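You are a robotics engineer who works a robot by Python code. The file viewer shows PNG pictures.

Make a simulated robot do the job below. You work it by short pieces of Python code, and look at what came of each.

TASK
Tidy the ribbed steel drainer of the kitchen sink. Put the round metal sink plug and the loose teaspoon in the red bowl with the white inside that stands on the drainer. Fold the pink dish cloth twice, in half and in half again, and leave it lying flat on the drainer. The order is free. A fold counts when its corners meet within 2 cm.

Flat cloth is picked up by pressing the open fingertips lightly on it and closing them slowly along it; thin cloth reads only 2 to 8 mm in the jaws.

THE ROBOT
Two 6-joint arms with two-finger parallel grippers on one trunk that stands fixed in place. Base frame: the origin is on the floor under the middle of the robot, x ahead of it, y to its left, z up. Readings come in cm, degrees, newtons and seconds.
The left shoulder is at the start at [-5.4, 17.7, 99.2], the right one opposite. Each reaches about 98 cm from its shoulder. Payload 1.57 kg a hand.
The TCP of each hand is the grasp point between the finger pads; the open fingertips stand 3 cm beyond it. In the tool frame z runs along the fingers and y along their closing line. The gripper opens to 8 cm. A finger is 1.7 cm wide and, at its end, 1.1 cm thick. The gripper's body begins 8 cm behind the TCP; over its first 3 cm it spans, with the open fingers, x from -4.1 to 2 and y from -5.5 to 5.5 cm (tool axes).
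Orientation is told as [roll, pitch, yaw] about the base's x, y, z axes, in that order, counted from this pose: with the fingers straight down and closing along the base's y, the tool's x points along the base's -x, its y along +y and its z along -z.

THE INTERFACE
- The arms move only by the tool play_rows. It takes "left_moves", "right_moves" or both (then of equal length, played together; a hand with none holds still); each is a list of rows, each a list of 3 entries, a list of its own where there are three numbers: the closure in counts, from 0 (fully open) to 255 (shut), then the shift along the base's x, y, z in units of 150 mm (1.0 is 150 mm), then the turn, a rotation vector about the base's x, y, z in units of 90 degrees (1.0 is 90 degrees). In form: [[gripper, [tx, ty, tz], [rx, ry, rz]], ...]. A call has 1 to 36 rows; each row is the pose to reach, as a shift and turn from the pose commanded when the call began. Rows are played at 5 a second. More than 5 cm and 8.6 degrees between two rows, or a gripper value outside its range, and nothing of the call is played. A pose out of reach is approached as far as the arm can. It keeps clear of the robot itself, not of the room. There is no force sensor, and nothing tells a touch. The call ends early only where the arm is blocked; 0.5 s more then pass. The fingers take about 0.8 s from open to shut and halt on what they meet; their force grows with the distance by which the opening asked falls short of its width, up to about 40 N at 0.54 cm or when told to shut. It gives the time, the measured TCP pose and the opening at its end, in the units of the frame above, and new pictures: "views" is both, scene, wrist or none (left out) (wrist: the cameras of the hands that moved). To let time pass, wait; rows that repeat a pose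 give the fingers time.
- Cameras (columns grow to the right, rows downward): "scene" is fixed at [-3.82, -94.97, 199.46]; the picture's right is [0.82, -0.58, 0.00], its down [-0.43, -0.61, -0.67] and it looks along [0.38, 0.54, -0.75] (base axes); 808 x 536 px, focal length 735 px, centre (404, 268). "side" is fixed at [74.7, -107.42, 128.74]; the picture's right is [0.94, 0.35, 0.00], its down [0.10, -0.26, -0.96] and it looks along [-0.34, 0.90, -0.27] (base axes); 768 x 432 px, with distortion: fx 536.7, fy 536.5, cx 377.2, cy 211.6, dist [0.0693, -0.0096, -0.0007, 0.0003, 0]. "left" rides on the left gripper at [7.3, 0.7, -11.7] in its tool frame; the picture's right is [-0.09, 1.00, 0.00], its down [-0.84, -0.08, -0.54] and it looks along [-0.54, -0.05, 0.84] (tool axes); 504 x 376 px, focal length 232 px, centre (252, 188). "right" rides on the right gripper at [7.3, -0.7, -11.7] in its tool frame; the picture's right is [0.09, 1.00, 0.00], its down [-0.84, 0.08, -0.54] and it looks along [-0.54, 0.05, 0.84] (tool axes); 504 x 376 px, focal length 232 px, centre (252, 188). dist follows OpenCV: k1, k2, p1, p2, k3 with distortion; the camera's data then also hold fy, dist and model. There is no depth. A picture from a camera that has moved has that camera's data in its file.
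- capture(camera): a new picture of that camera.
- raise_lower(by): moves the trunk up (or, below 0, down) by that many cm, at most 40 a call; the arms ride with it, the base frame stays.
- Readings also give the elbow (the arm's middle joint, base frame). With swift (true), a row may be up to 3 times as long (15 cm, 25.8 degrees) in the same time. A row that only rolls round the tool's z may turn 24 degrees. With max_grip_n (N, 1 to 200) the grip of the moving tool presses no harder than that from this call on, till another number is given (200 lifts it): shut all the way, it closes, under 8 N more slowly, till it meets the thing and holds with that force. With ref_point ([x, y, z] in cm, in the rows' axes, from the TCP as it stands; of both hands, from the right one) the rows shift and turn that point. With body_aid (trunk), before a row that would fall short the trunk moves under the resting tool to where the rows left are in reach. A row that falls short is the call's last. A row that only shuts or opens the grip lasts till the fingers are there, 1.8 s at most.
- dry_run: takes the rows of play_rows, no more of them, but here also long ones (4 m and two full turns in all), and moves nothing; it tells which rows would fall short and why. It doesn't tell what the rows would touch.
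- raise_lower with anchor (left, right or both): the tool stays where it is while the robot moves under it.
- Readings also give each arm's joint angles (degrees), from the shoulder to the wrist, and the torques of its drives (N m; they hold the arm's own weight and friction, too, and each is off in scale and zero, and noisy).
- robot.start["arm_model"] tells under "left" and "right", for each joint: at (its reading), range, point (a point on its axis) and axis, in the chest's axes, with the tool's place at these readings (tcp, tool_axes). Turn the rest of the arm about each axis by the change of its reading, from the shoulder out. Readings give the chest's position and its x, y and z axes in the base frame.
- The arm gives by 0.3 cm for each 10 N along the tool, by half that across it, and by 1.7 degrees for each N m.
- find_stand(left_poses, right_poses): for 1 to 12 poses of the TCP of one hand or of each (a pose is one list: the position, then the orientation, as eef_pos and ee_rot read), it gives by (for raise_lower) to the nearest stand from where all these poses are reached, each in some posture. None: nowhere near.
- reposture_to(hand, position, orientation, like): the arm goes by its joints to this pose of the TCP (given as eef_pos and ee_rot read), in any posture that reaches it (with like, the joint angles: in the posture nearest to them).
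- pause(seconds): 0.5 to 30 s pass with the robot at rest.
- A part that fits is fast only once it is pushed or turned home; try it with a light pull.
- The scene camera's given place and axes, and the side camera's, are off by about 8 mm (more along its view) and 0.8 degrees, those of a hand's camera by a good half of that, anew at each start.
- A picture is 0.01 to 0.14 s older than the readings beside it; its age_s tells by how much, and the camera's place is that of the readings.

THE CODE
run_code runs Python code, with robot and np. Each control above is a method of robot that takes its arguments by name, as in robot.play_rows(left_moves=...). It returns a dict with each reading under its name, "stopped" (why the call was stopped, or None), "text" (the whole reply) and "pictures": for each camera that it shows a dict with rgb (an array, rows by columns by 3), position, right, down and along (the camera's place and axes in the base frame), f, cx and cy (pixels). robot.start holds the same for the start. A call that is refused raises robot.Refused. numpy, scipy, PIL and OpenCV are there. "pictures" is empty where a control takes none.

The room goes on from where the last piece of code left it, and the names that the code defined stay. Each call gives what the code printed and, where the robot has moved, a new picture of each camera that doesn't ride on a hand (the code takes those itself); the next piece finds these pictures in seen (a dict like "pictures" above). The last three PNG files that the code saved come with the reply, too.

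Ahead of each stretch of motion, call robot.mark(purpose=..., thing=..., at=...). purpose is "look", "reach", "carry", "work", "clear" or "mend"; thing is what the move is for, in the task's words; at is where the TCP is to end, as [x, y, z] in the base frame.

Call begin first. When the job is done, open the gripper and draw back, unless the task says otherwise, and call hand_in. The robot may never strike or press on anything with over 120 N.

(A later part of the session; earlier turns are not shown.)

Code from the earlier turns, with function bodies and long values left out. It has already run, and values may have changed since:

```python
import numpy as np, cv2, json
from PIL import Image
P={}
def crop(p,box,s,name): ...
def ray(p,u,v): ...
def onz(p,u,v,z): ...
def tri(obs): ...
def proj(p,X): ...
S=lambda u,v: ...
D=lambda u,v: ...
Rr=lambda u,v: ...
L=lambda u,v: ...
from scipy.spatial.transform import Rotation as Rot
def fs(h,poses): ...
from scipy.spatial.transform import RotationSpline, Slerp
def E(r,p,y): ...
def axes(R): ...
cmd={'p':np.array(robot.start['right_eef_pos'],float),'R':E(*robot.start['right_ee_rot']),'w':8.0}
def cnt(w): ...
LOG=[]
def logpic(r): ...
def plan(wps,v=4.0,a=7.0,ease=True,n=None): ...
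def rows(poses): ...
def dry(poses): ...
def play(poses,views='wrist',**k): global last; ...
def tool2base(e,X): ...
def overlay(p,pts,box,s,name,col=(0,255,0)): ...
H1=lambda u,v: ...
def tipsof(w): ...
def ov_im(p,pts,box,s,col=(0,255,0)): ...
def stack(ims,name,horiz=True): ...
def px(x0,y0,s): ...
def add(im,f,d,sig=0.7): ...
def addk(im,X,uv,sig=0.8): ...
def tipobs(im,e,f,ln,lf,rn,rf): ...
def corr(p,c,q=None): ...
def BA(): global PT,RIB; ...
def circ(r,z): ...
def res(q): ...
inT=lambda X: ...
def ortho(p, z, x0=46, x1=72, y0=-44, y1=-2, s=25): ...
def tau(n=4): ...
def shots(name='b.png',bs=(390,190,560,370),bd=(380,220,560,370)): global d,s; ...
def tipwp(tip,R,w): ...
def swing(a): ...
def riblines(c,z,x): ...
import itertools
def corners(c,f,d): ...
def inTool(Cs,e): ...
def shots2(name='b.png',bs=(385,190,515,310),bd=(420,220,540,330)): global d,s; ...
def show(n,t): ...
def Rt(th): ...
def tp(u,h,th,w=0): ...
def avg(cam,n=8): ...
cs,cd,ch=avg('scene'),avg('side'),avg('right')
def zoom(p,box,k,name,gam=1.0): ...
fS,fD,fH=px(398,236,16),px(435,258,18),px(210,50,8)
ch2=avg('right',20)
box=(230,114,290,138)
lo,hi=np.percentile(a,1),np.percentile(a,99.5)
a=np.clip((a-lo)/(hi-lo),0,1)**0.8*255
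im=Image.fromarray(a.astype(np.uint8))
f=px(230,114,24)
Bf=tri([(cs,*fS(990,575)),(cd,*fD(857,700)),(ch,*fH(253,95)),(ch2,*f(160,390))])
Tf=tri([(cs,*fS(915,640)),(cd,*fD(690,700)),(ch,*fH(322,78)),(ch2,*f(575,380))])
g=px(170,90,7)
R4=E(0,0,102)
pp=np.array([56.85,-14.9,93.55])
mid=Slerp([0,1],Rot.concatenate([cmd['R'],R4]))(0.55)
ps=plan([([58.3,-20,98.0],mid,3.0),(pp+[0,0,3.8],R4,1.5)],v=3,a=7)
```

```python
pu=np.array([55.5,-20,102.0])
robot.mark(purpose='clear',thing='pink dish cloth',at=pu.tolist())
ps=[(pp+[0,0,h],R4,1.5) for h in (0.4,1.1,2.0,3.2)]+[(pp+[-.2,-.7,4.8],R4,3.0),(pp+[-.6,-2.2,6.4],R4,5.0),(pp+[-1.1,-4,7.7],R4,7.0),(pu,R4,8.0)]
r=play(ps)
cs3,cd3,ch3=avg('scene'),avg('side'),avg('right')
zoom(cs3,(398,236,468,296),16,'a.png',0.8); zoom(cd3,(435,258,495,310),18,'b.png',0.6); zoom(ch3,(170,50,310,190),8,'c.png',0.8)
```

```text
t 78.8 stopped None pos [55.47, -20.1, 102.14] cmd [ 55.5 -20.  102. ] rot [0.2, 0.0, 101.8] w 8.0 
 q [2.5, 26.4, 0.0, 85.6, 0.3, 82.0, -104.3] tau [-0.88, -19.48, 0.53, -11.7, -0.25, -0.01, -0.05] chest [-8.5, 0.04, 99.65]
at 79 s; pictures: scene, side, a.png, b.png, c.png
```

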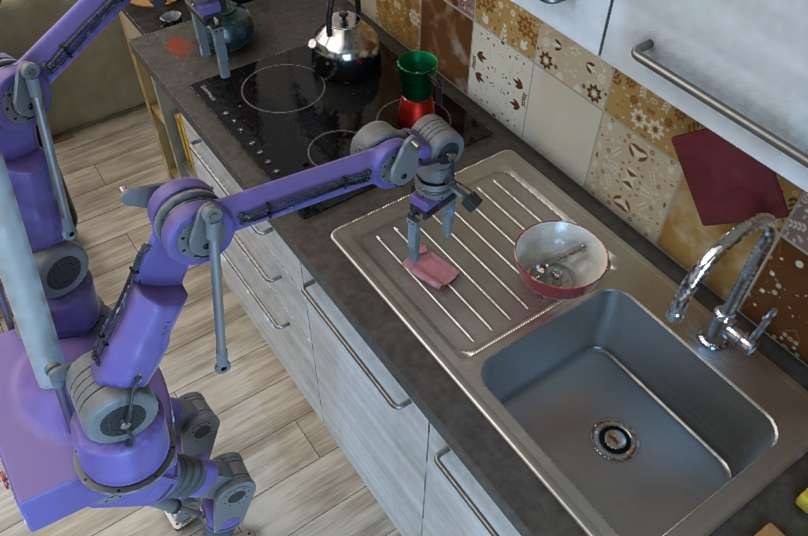

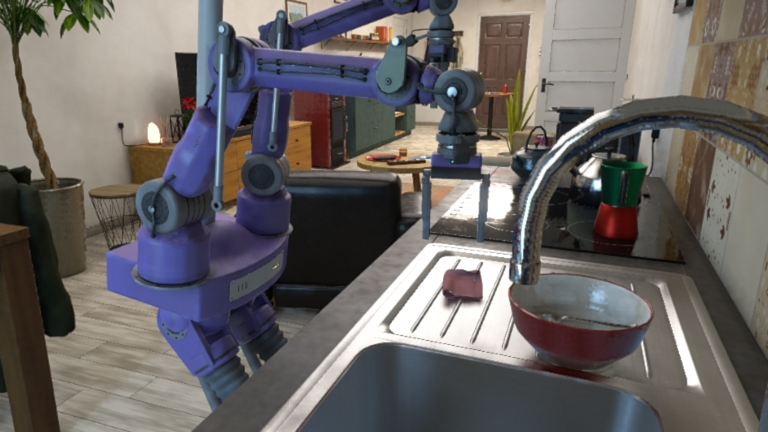

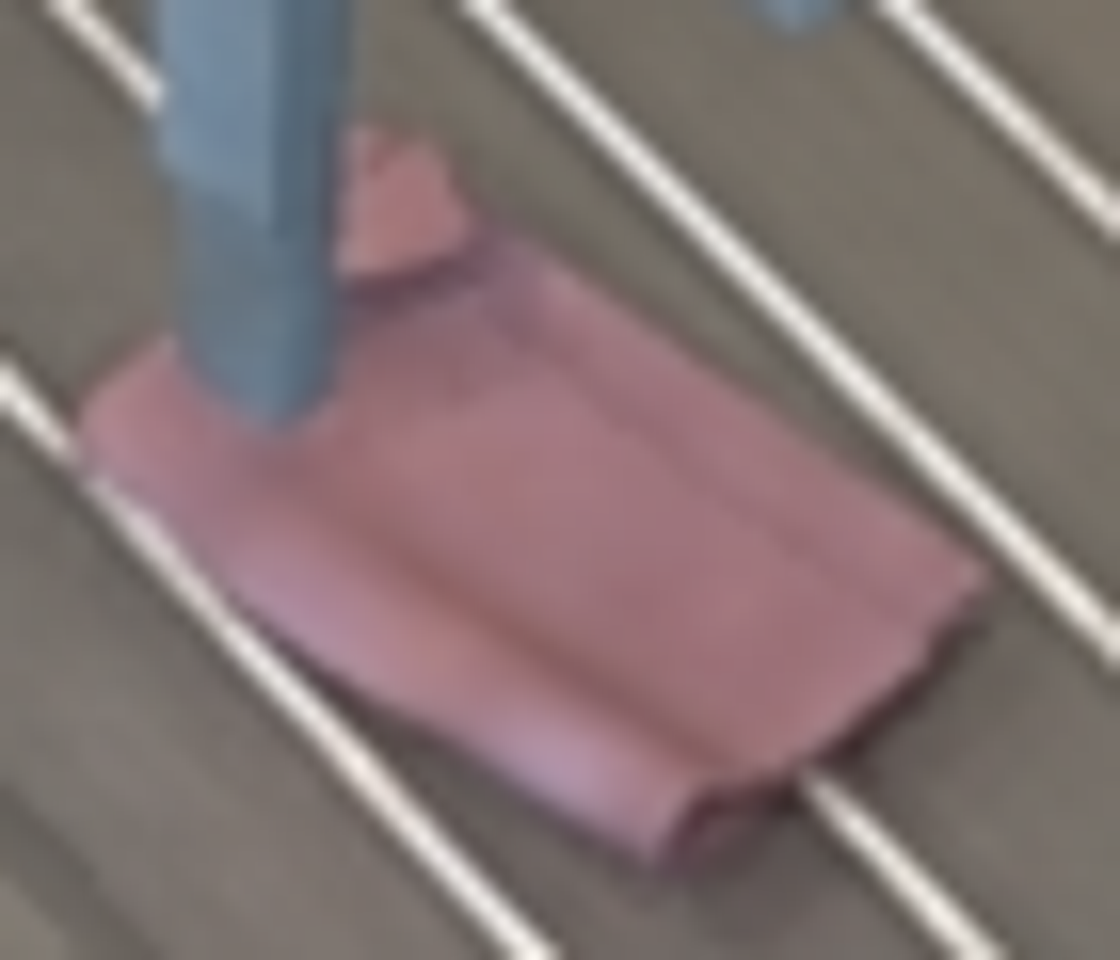

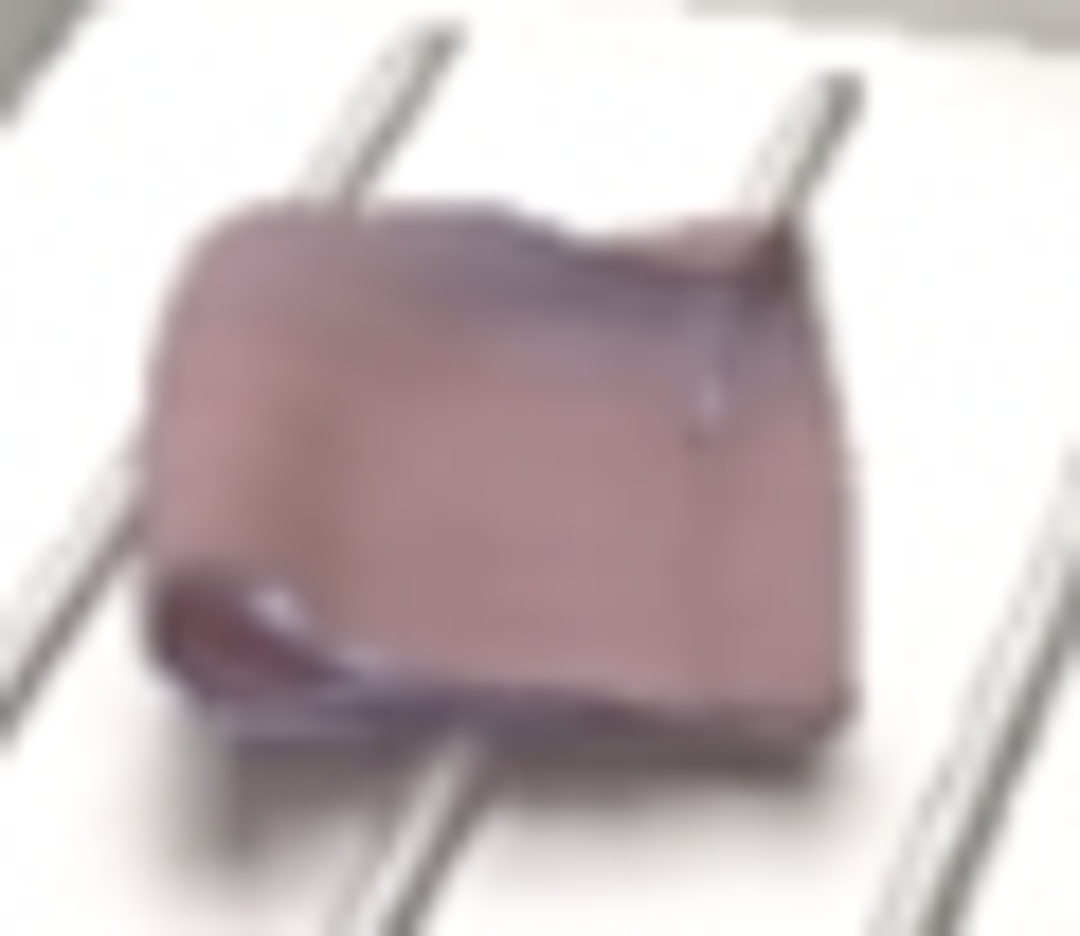

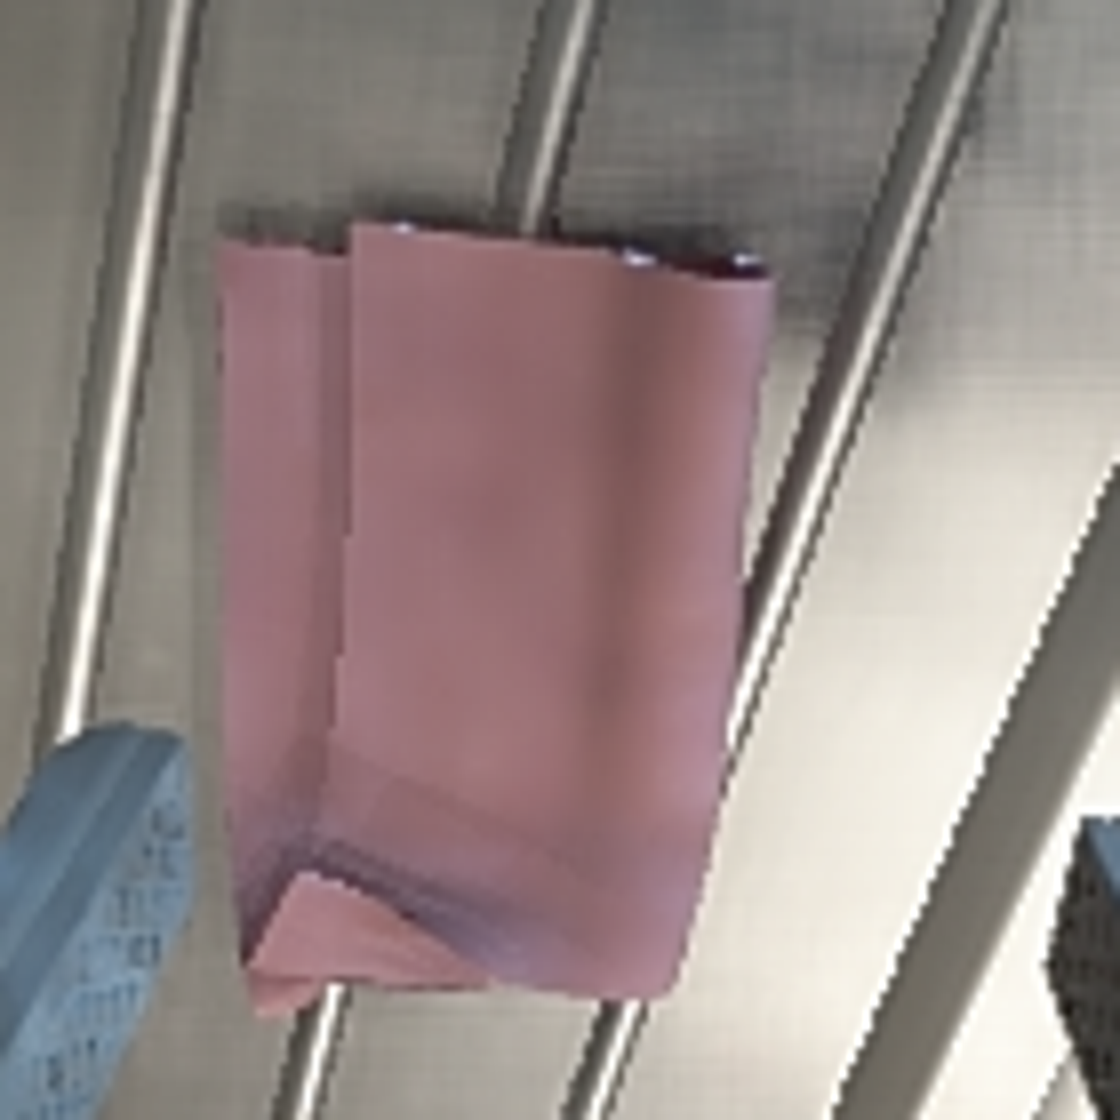

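```python
fH3=px(170,50,8)
print('ear tip',tri([(ch3,*fH3(300,872)),(cs3,*fS(478,235)),(cd3,*fD(745,275))]))
print('ear back',tri([(ch3,*fH3(247,968)),(cs3,*fS(432,138)),(cd3,*fD(795,220))]))
print('lower end',tri([(ch3,*fH3(257,1015)),(cs3,*fS(362,128))]))
print('kink top',tri([(ch3,*fH3(620,998)),(cd3,*fD(260,203))]))
print('Bf',tri([(ch3,*fH3(220,243)),(cs3,*fS(990,575)),(cd3,*fD(857,700))]))
print('Tf',tri([(ch3,*fH3(353,222)),(cs3,*fS(915,640)),(cd3,*fD(690,700))]))
zoom(ch3,(190,140,265,185),18,'a.png',0.8)
lf=avg('left',10); print(proj(lf,[[58.5,-14,91.5]]))
u,v=proj(lf,[[57.5,-16,91]])[0].astype(int); zoom(lf,(max(0,u-30),v-25,max(0,u-30)+65,v+25),18,'b.png',0.9)
```

```text
ear tip (array([ 58.84, -15.1 ,  91.52]), [0.16, 0.1, 0.09])
ear back (array([ 59.18, -13.54,  91.64]), [0.16, 0.15, 0.1])
lower end (array([ 58.86, -12.62,  91.36]), [0.12, 0.12])
kink top (array([ 53.82, -14.25,  91.19]), [0.03, 0.03])
Bf (array([ 61.38, -22.44,  90.47]), [0.09, 0.11, 0.04])
Tf (array([ 59.91, -23.02,  90.53]), [0.08, 0.07, 0.06])
[[ 59.57924161 207.27029193]]
at 79 s; pictures: a.png, b.png
```

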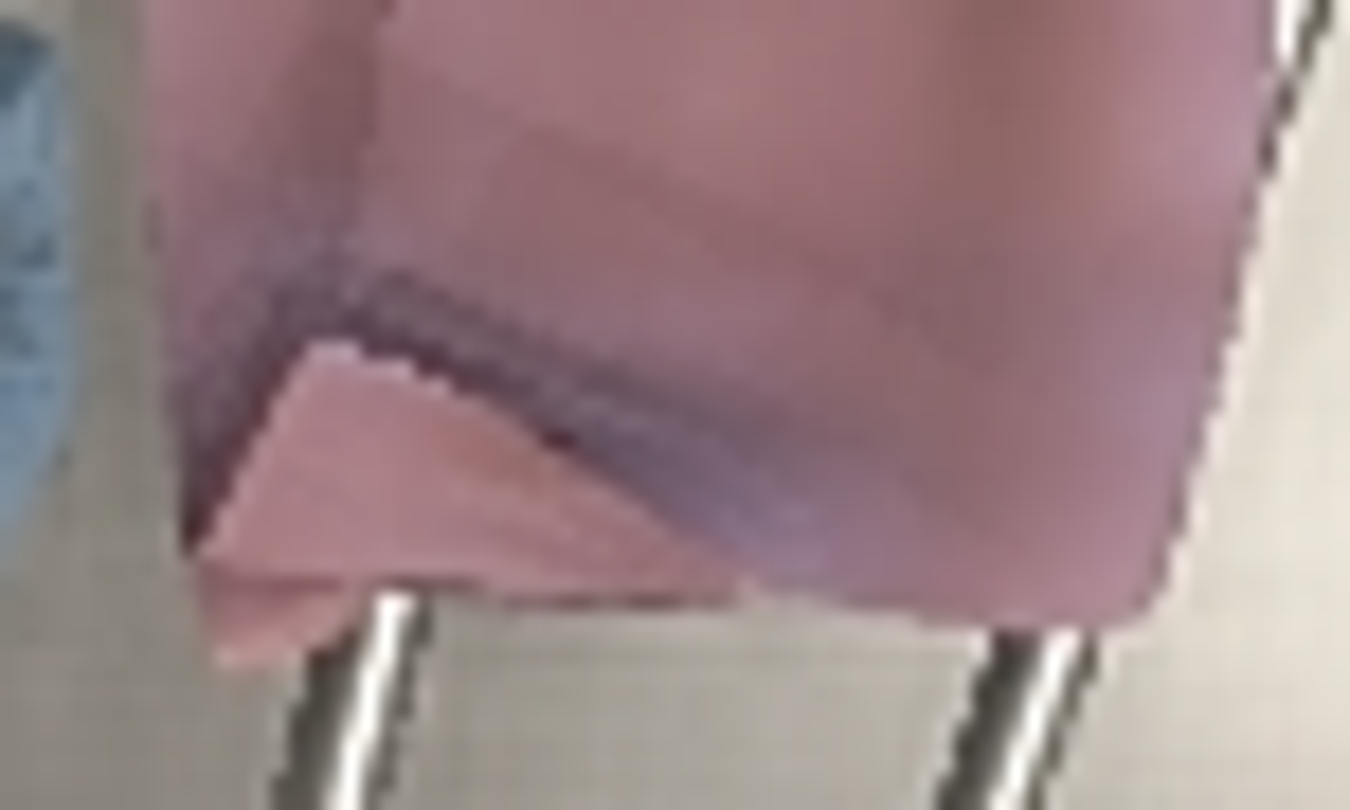

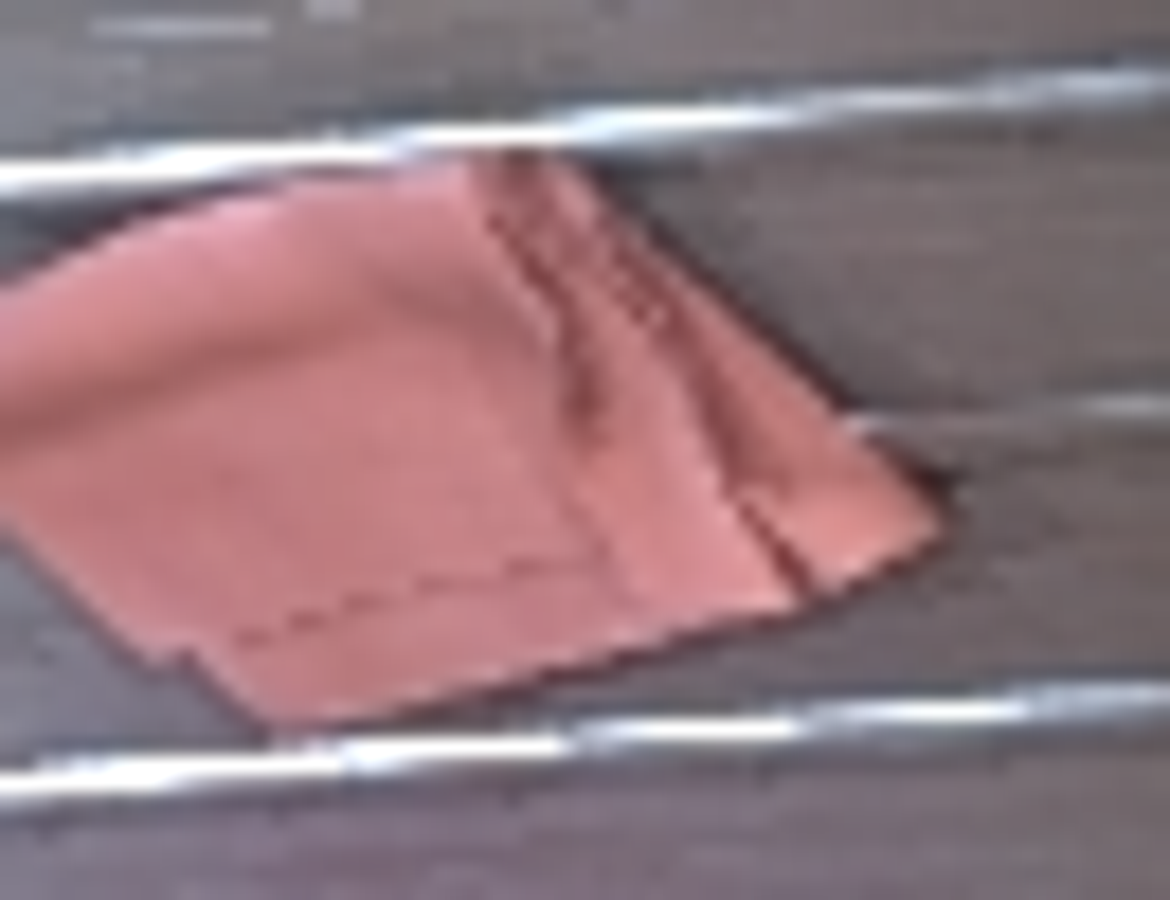

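```python
pe=np.array([39,-25,117.0])
robot.mark(purpose='clear',thing='pink dish cloth',at=pe.tolist())
ps=plan([(pe,R4,8.0)],v=4); dry(ps); r=play(ps)
cs4,cd4=avg('scene'),avg('side')
zoom(cs4,(380,200,630,320),5.5,'a.png',0.9); zoom(cd4,(420,240,670,380),5,'b.png',0.8)
a=P['scene']['rgb'].astype(float); b=cs4['rgb'].astype(float); b*=a.mean()/b.mean()
Image.fromarray(np.clip(np.abs(a-b).max(2)*3,0,255).astype(np.uint8)).save('c.png')
```

```text
8 rows; dry: every row is in reach
t 80.8 stopped None pos [39.08, -24.99, 117.11] cmd [ 39. -25. 117.] rot [0.0, 0.0, 101.8] w 8.0 
 q [10.8, -0.8, 0.0, 68.7, 1.5, 82.0, -112.8] tau [-1.28, -11.66, 0.44, -10.89, -0.3, 0.08, -0.03] chest [-8.49, 0.04, 99.65]
at 81 s; pictures: scene, side, a.png, b.png, c.png
```

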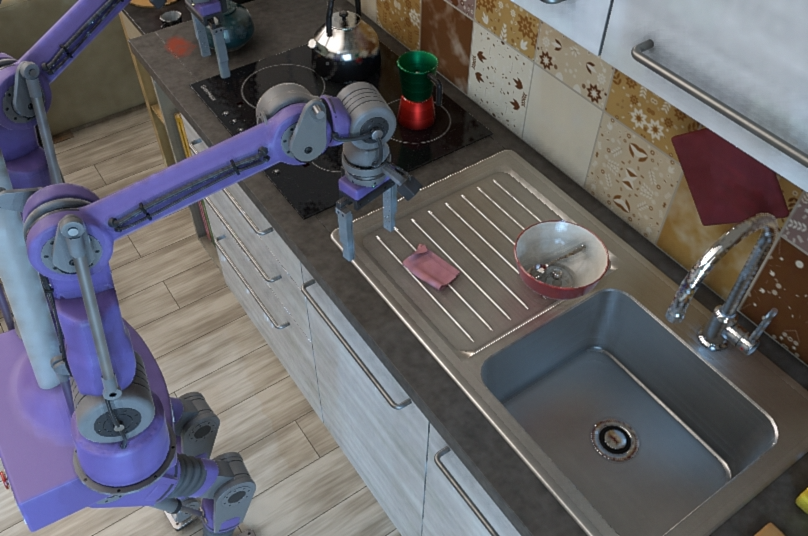

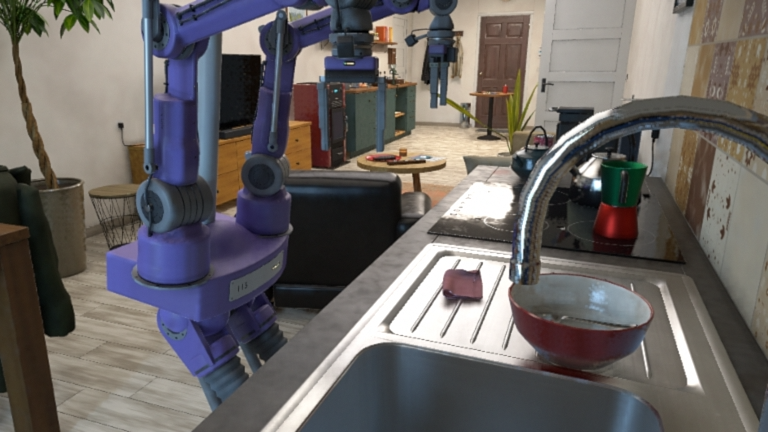

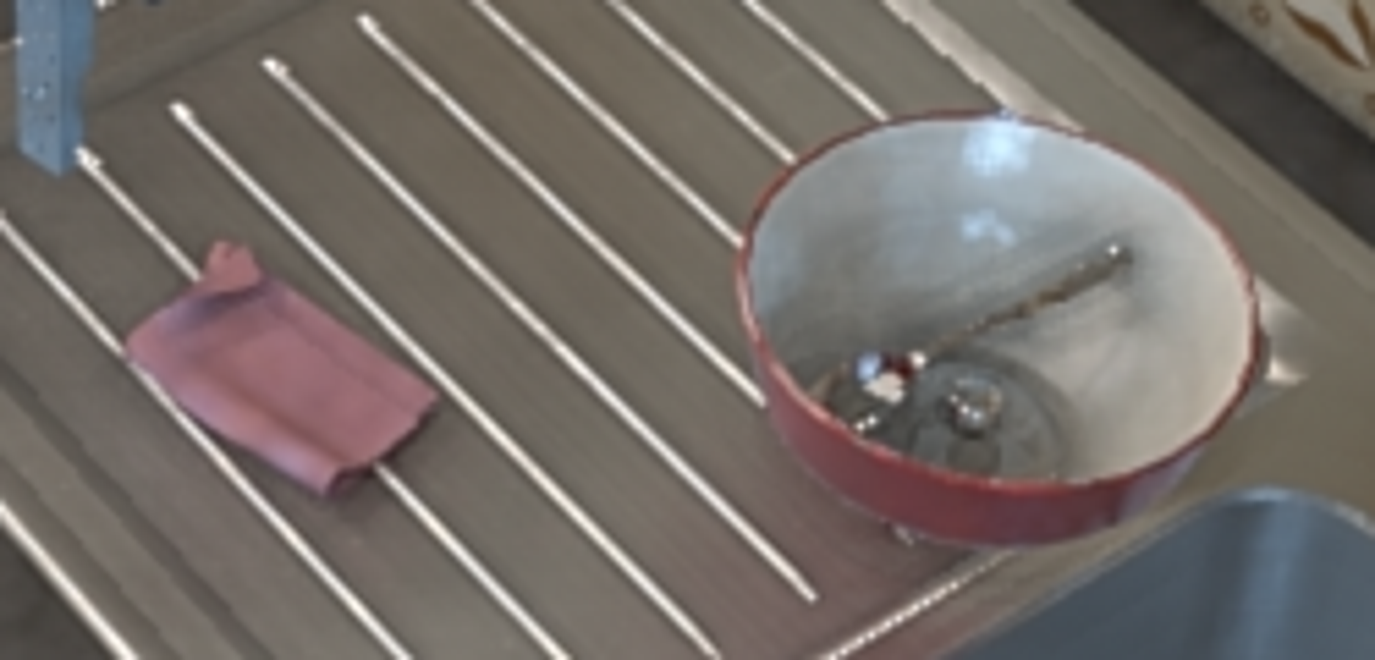

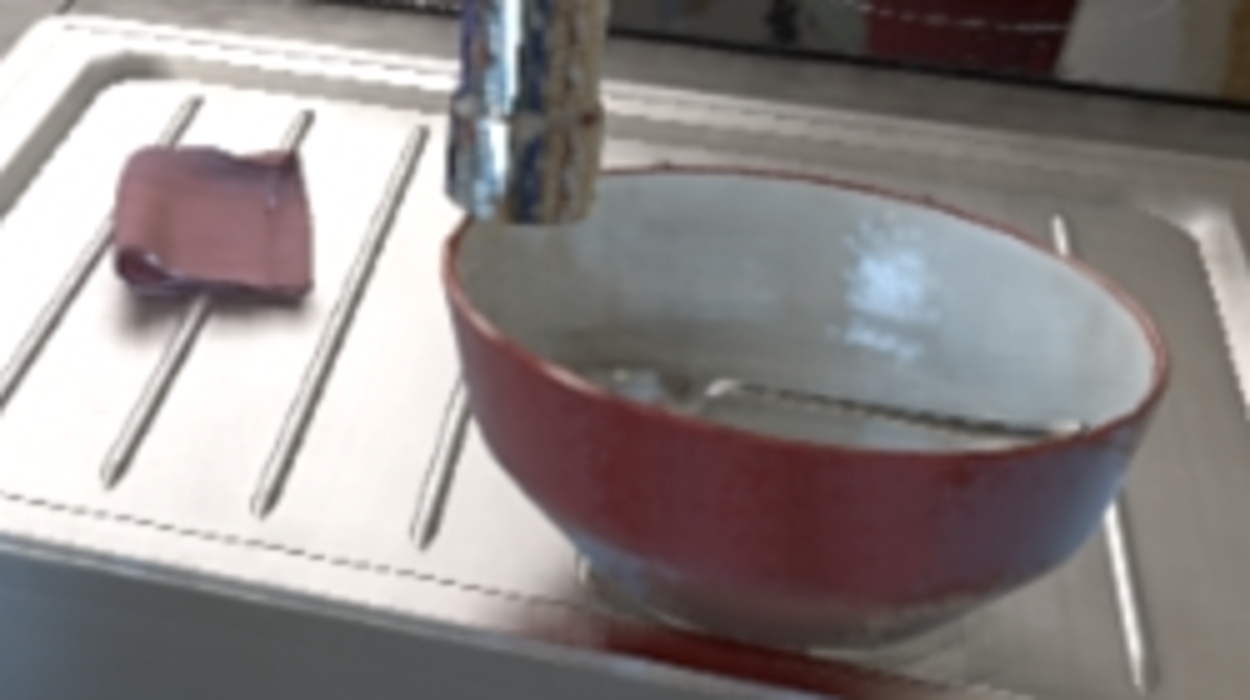

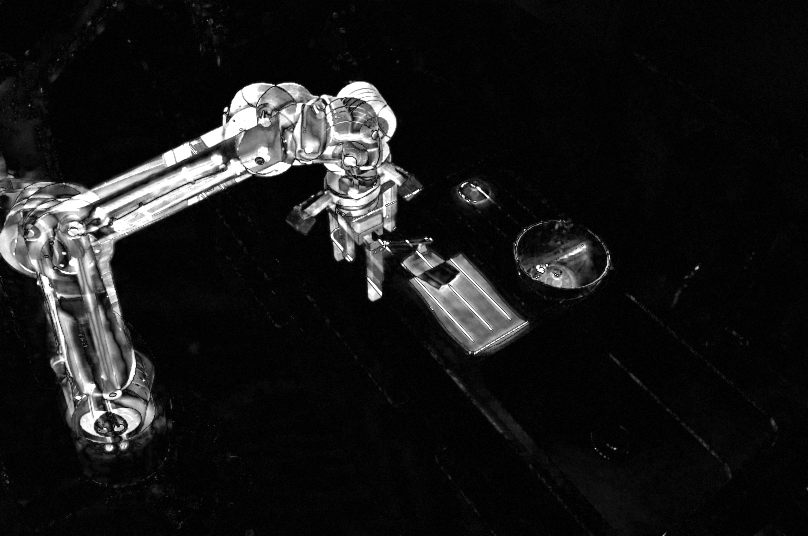

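Request:
hand_in()

```text
Handed in.
```

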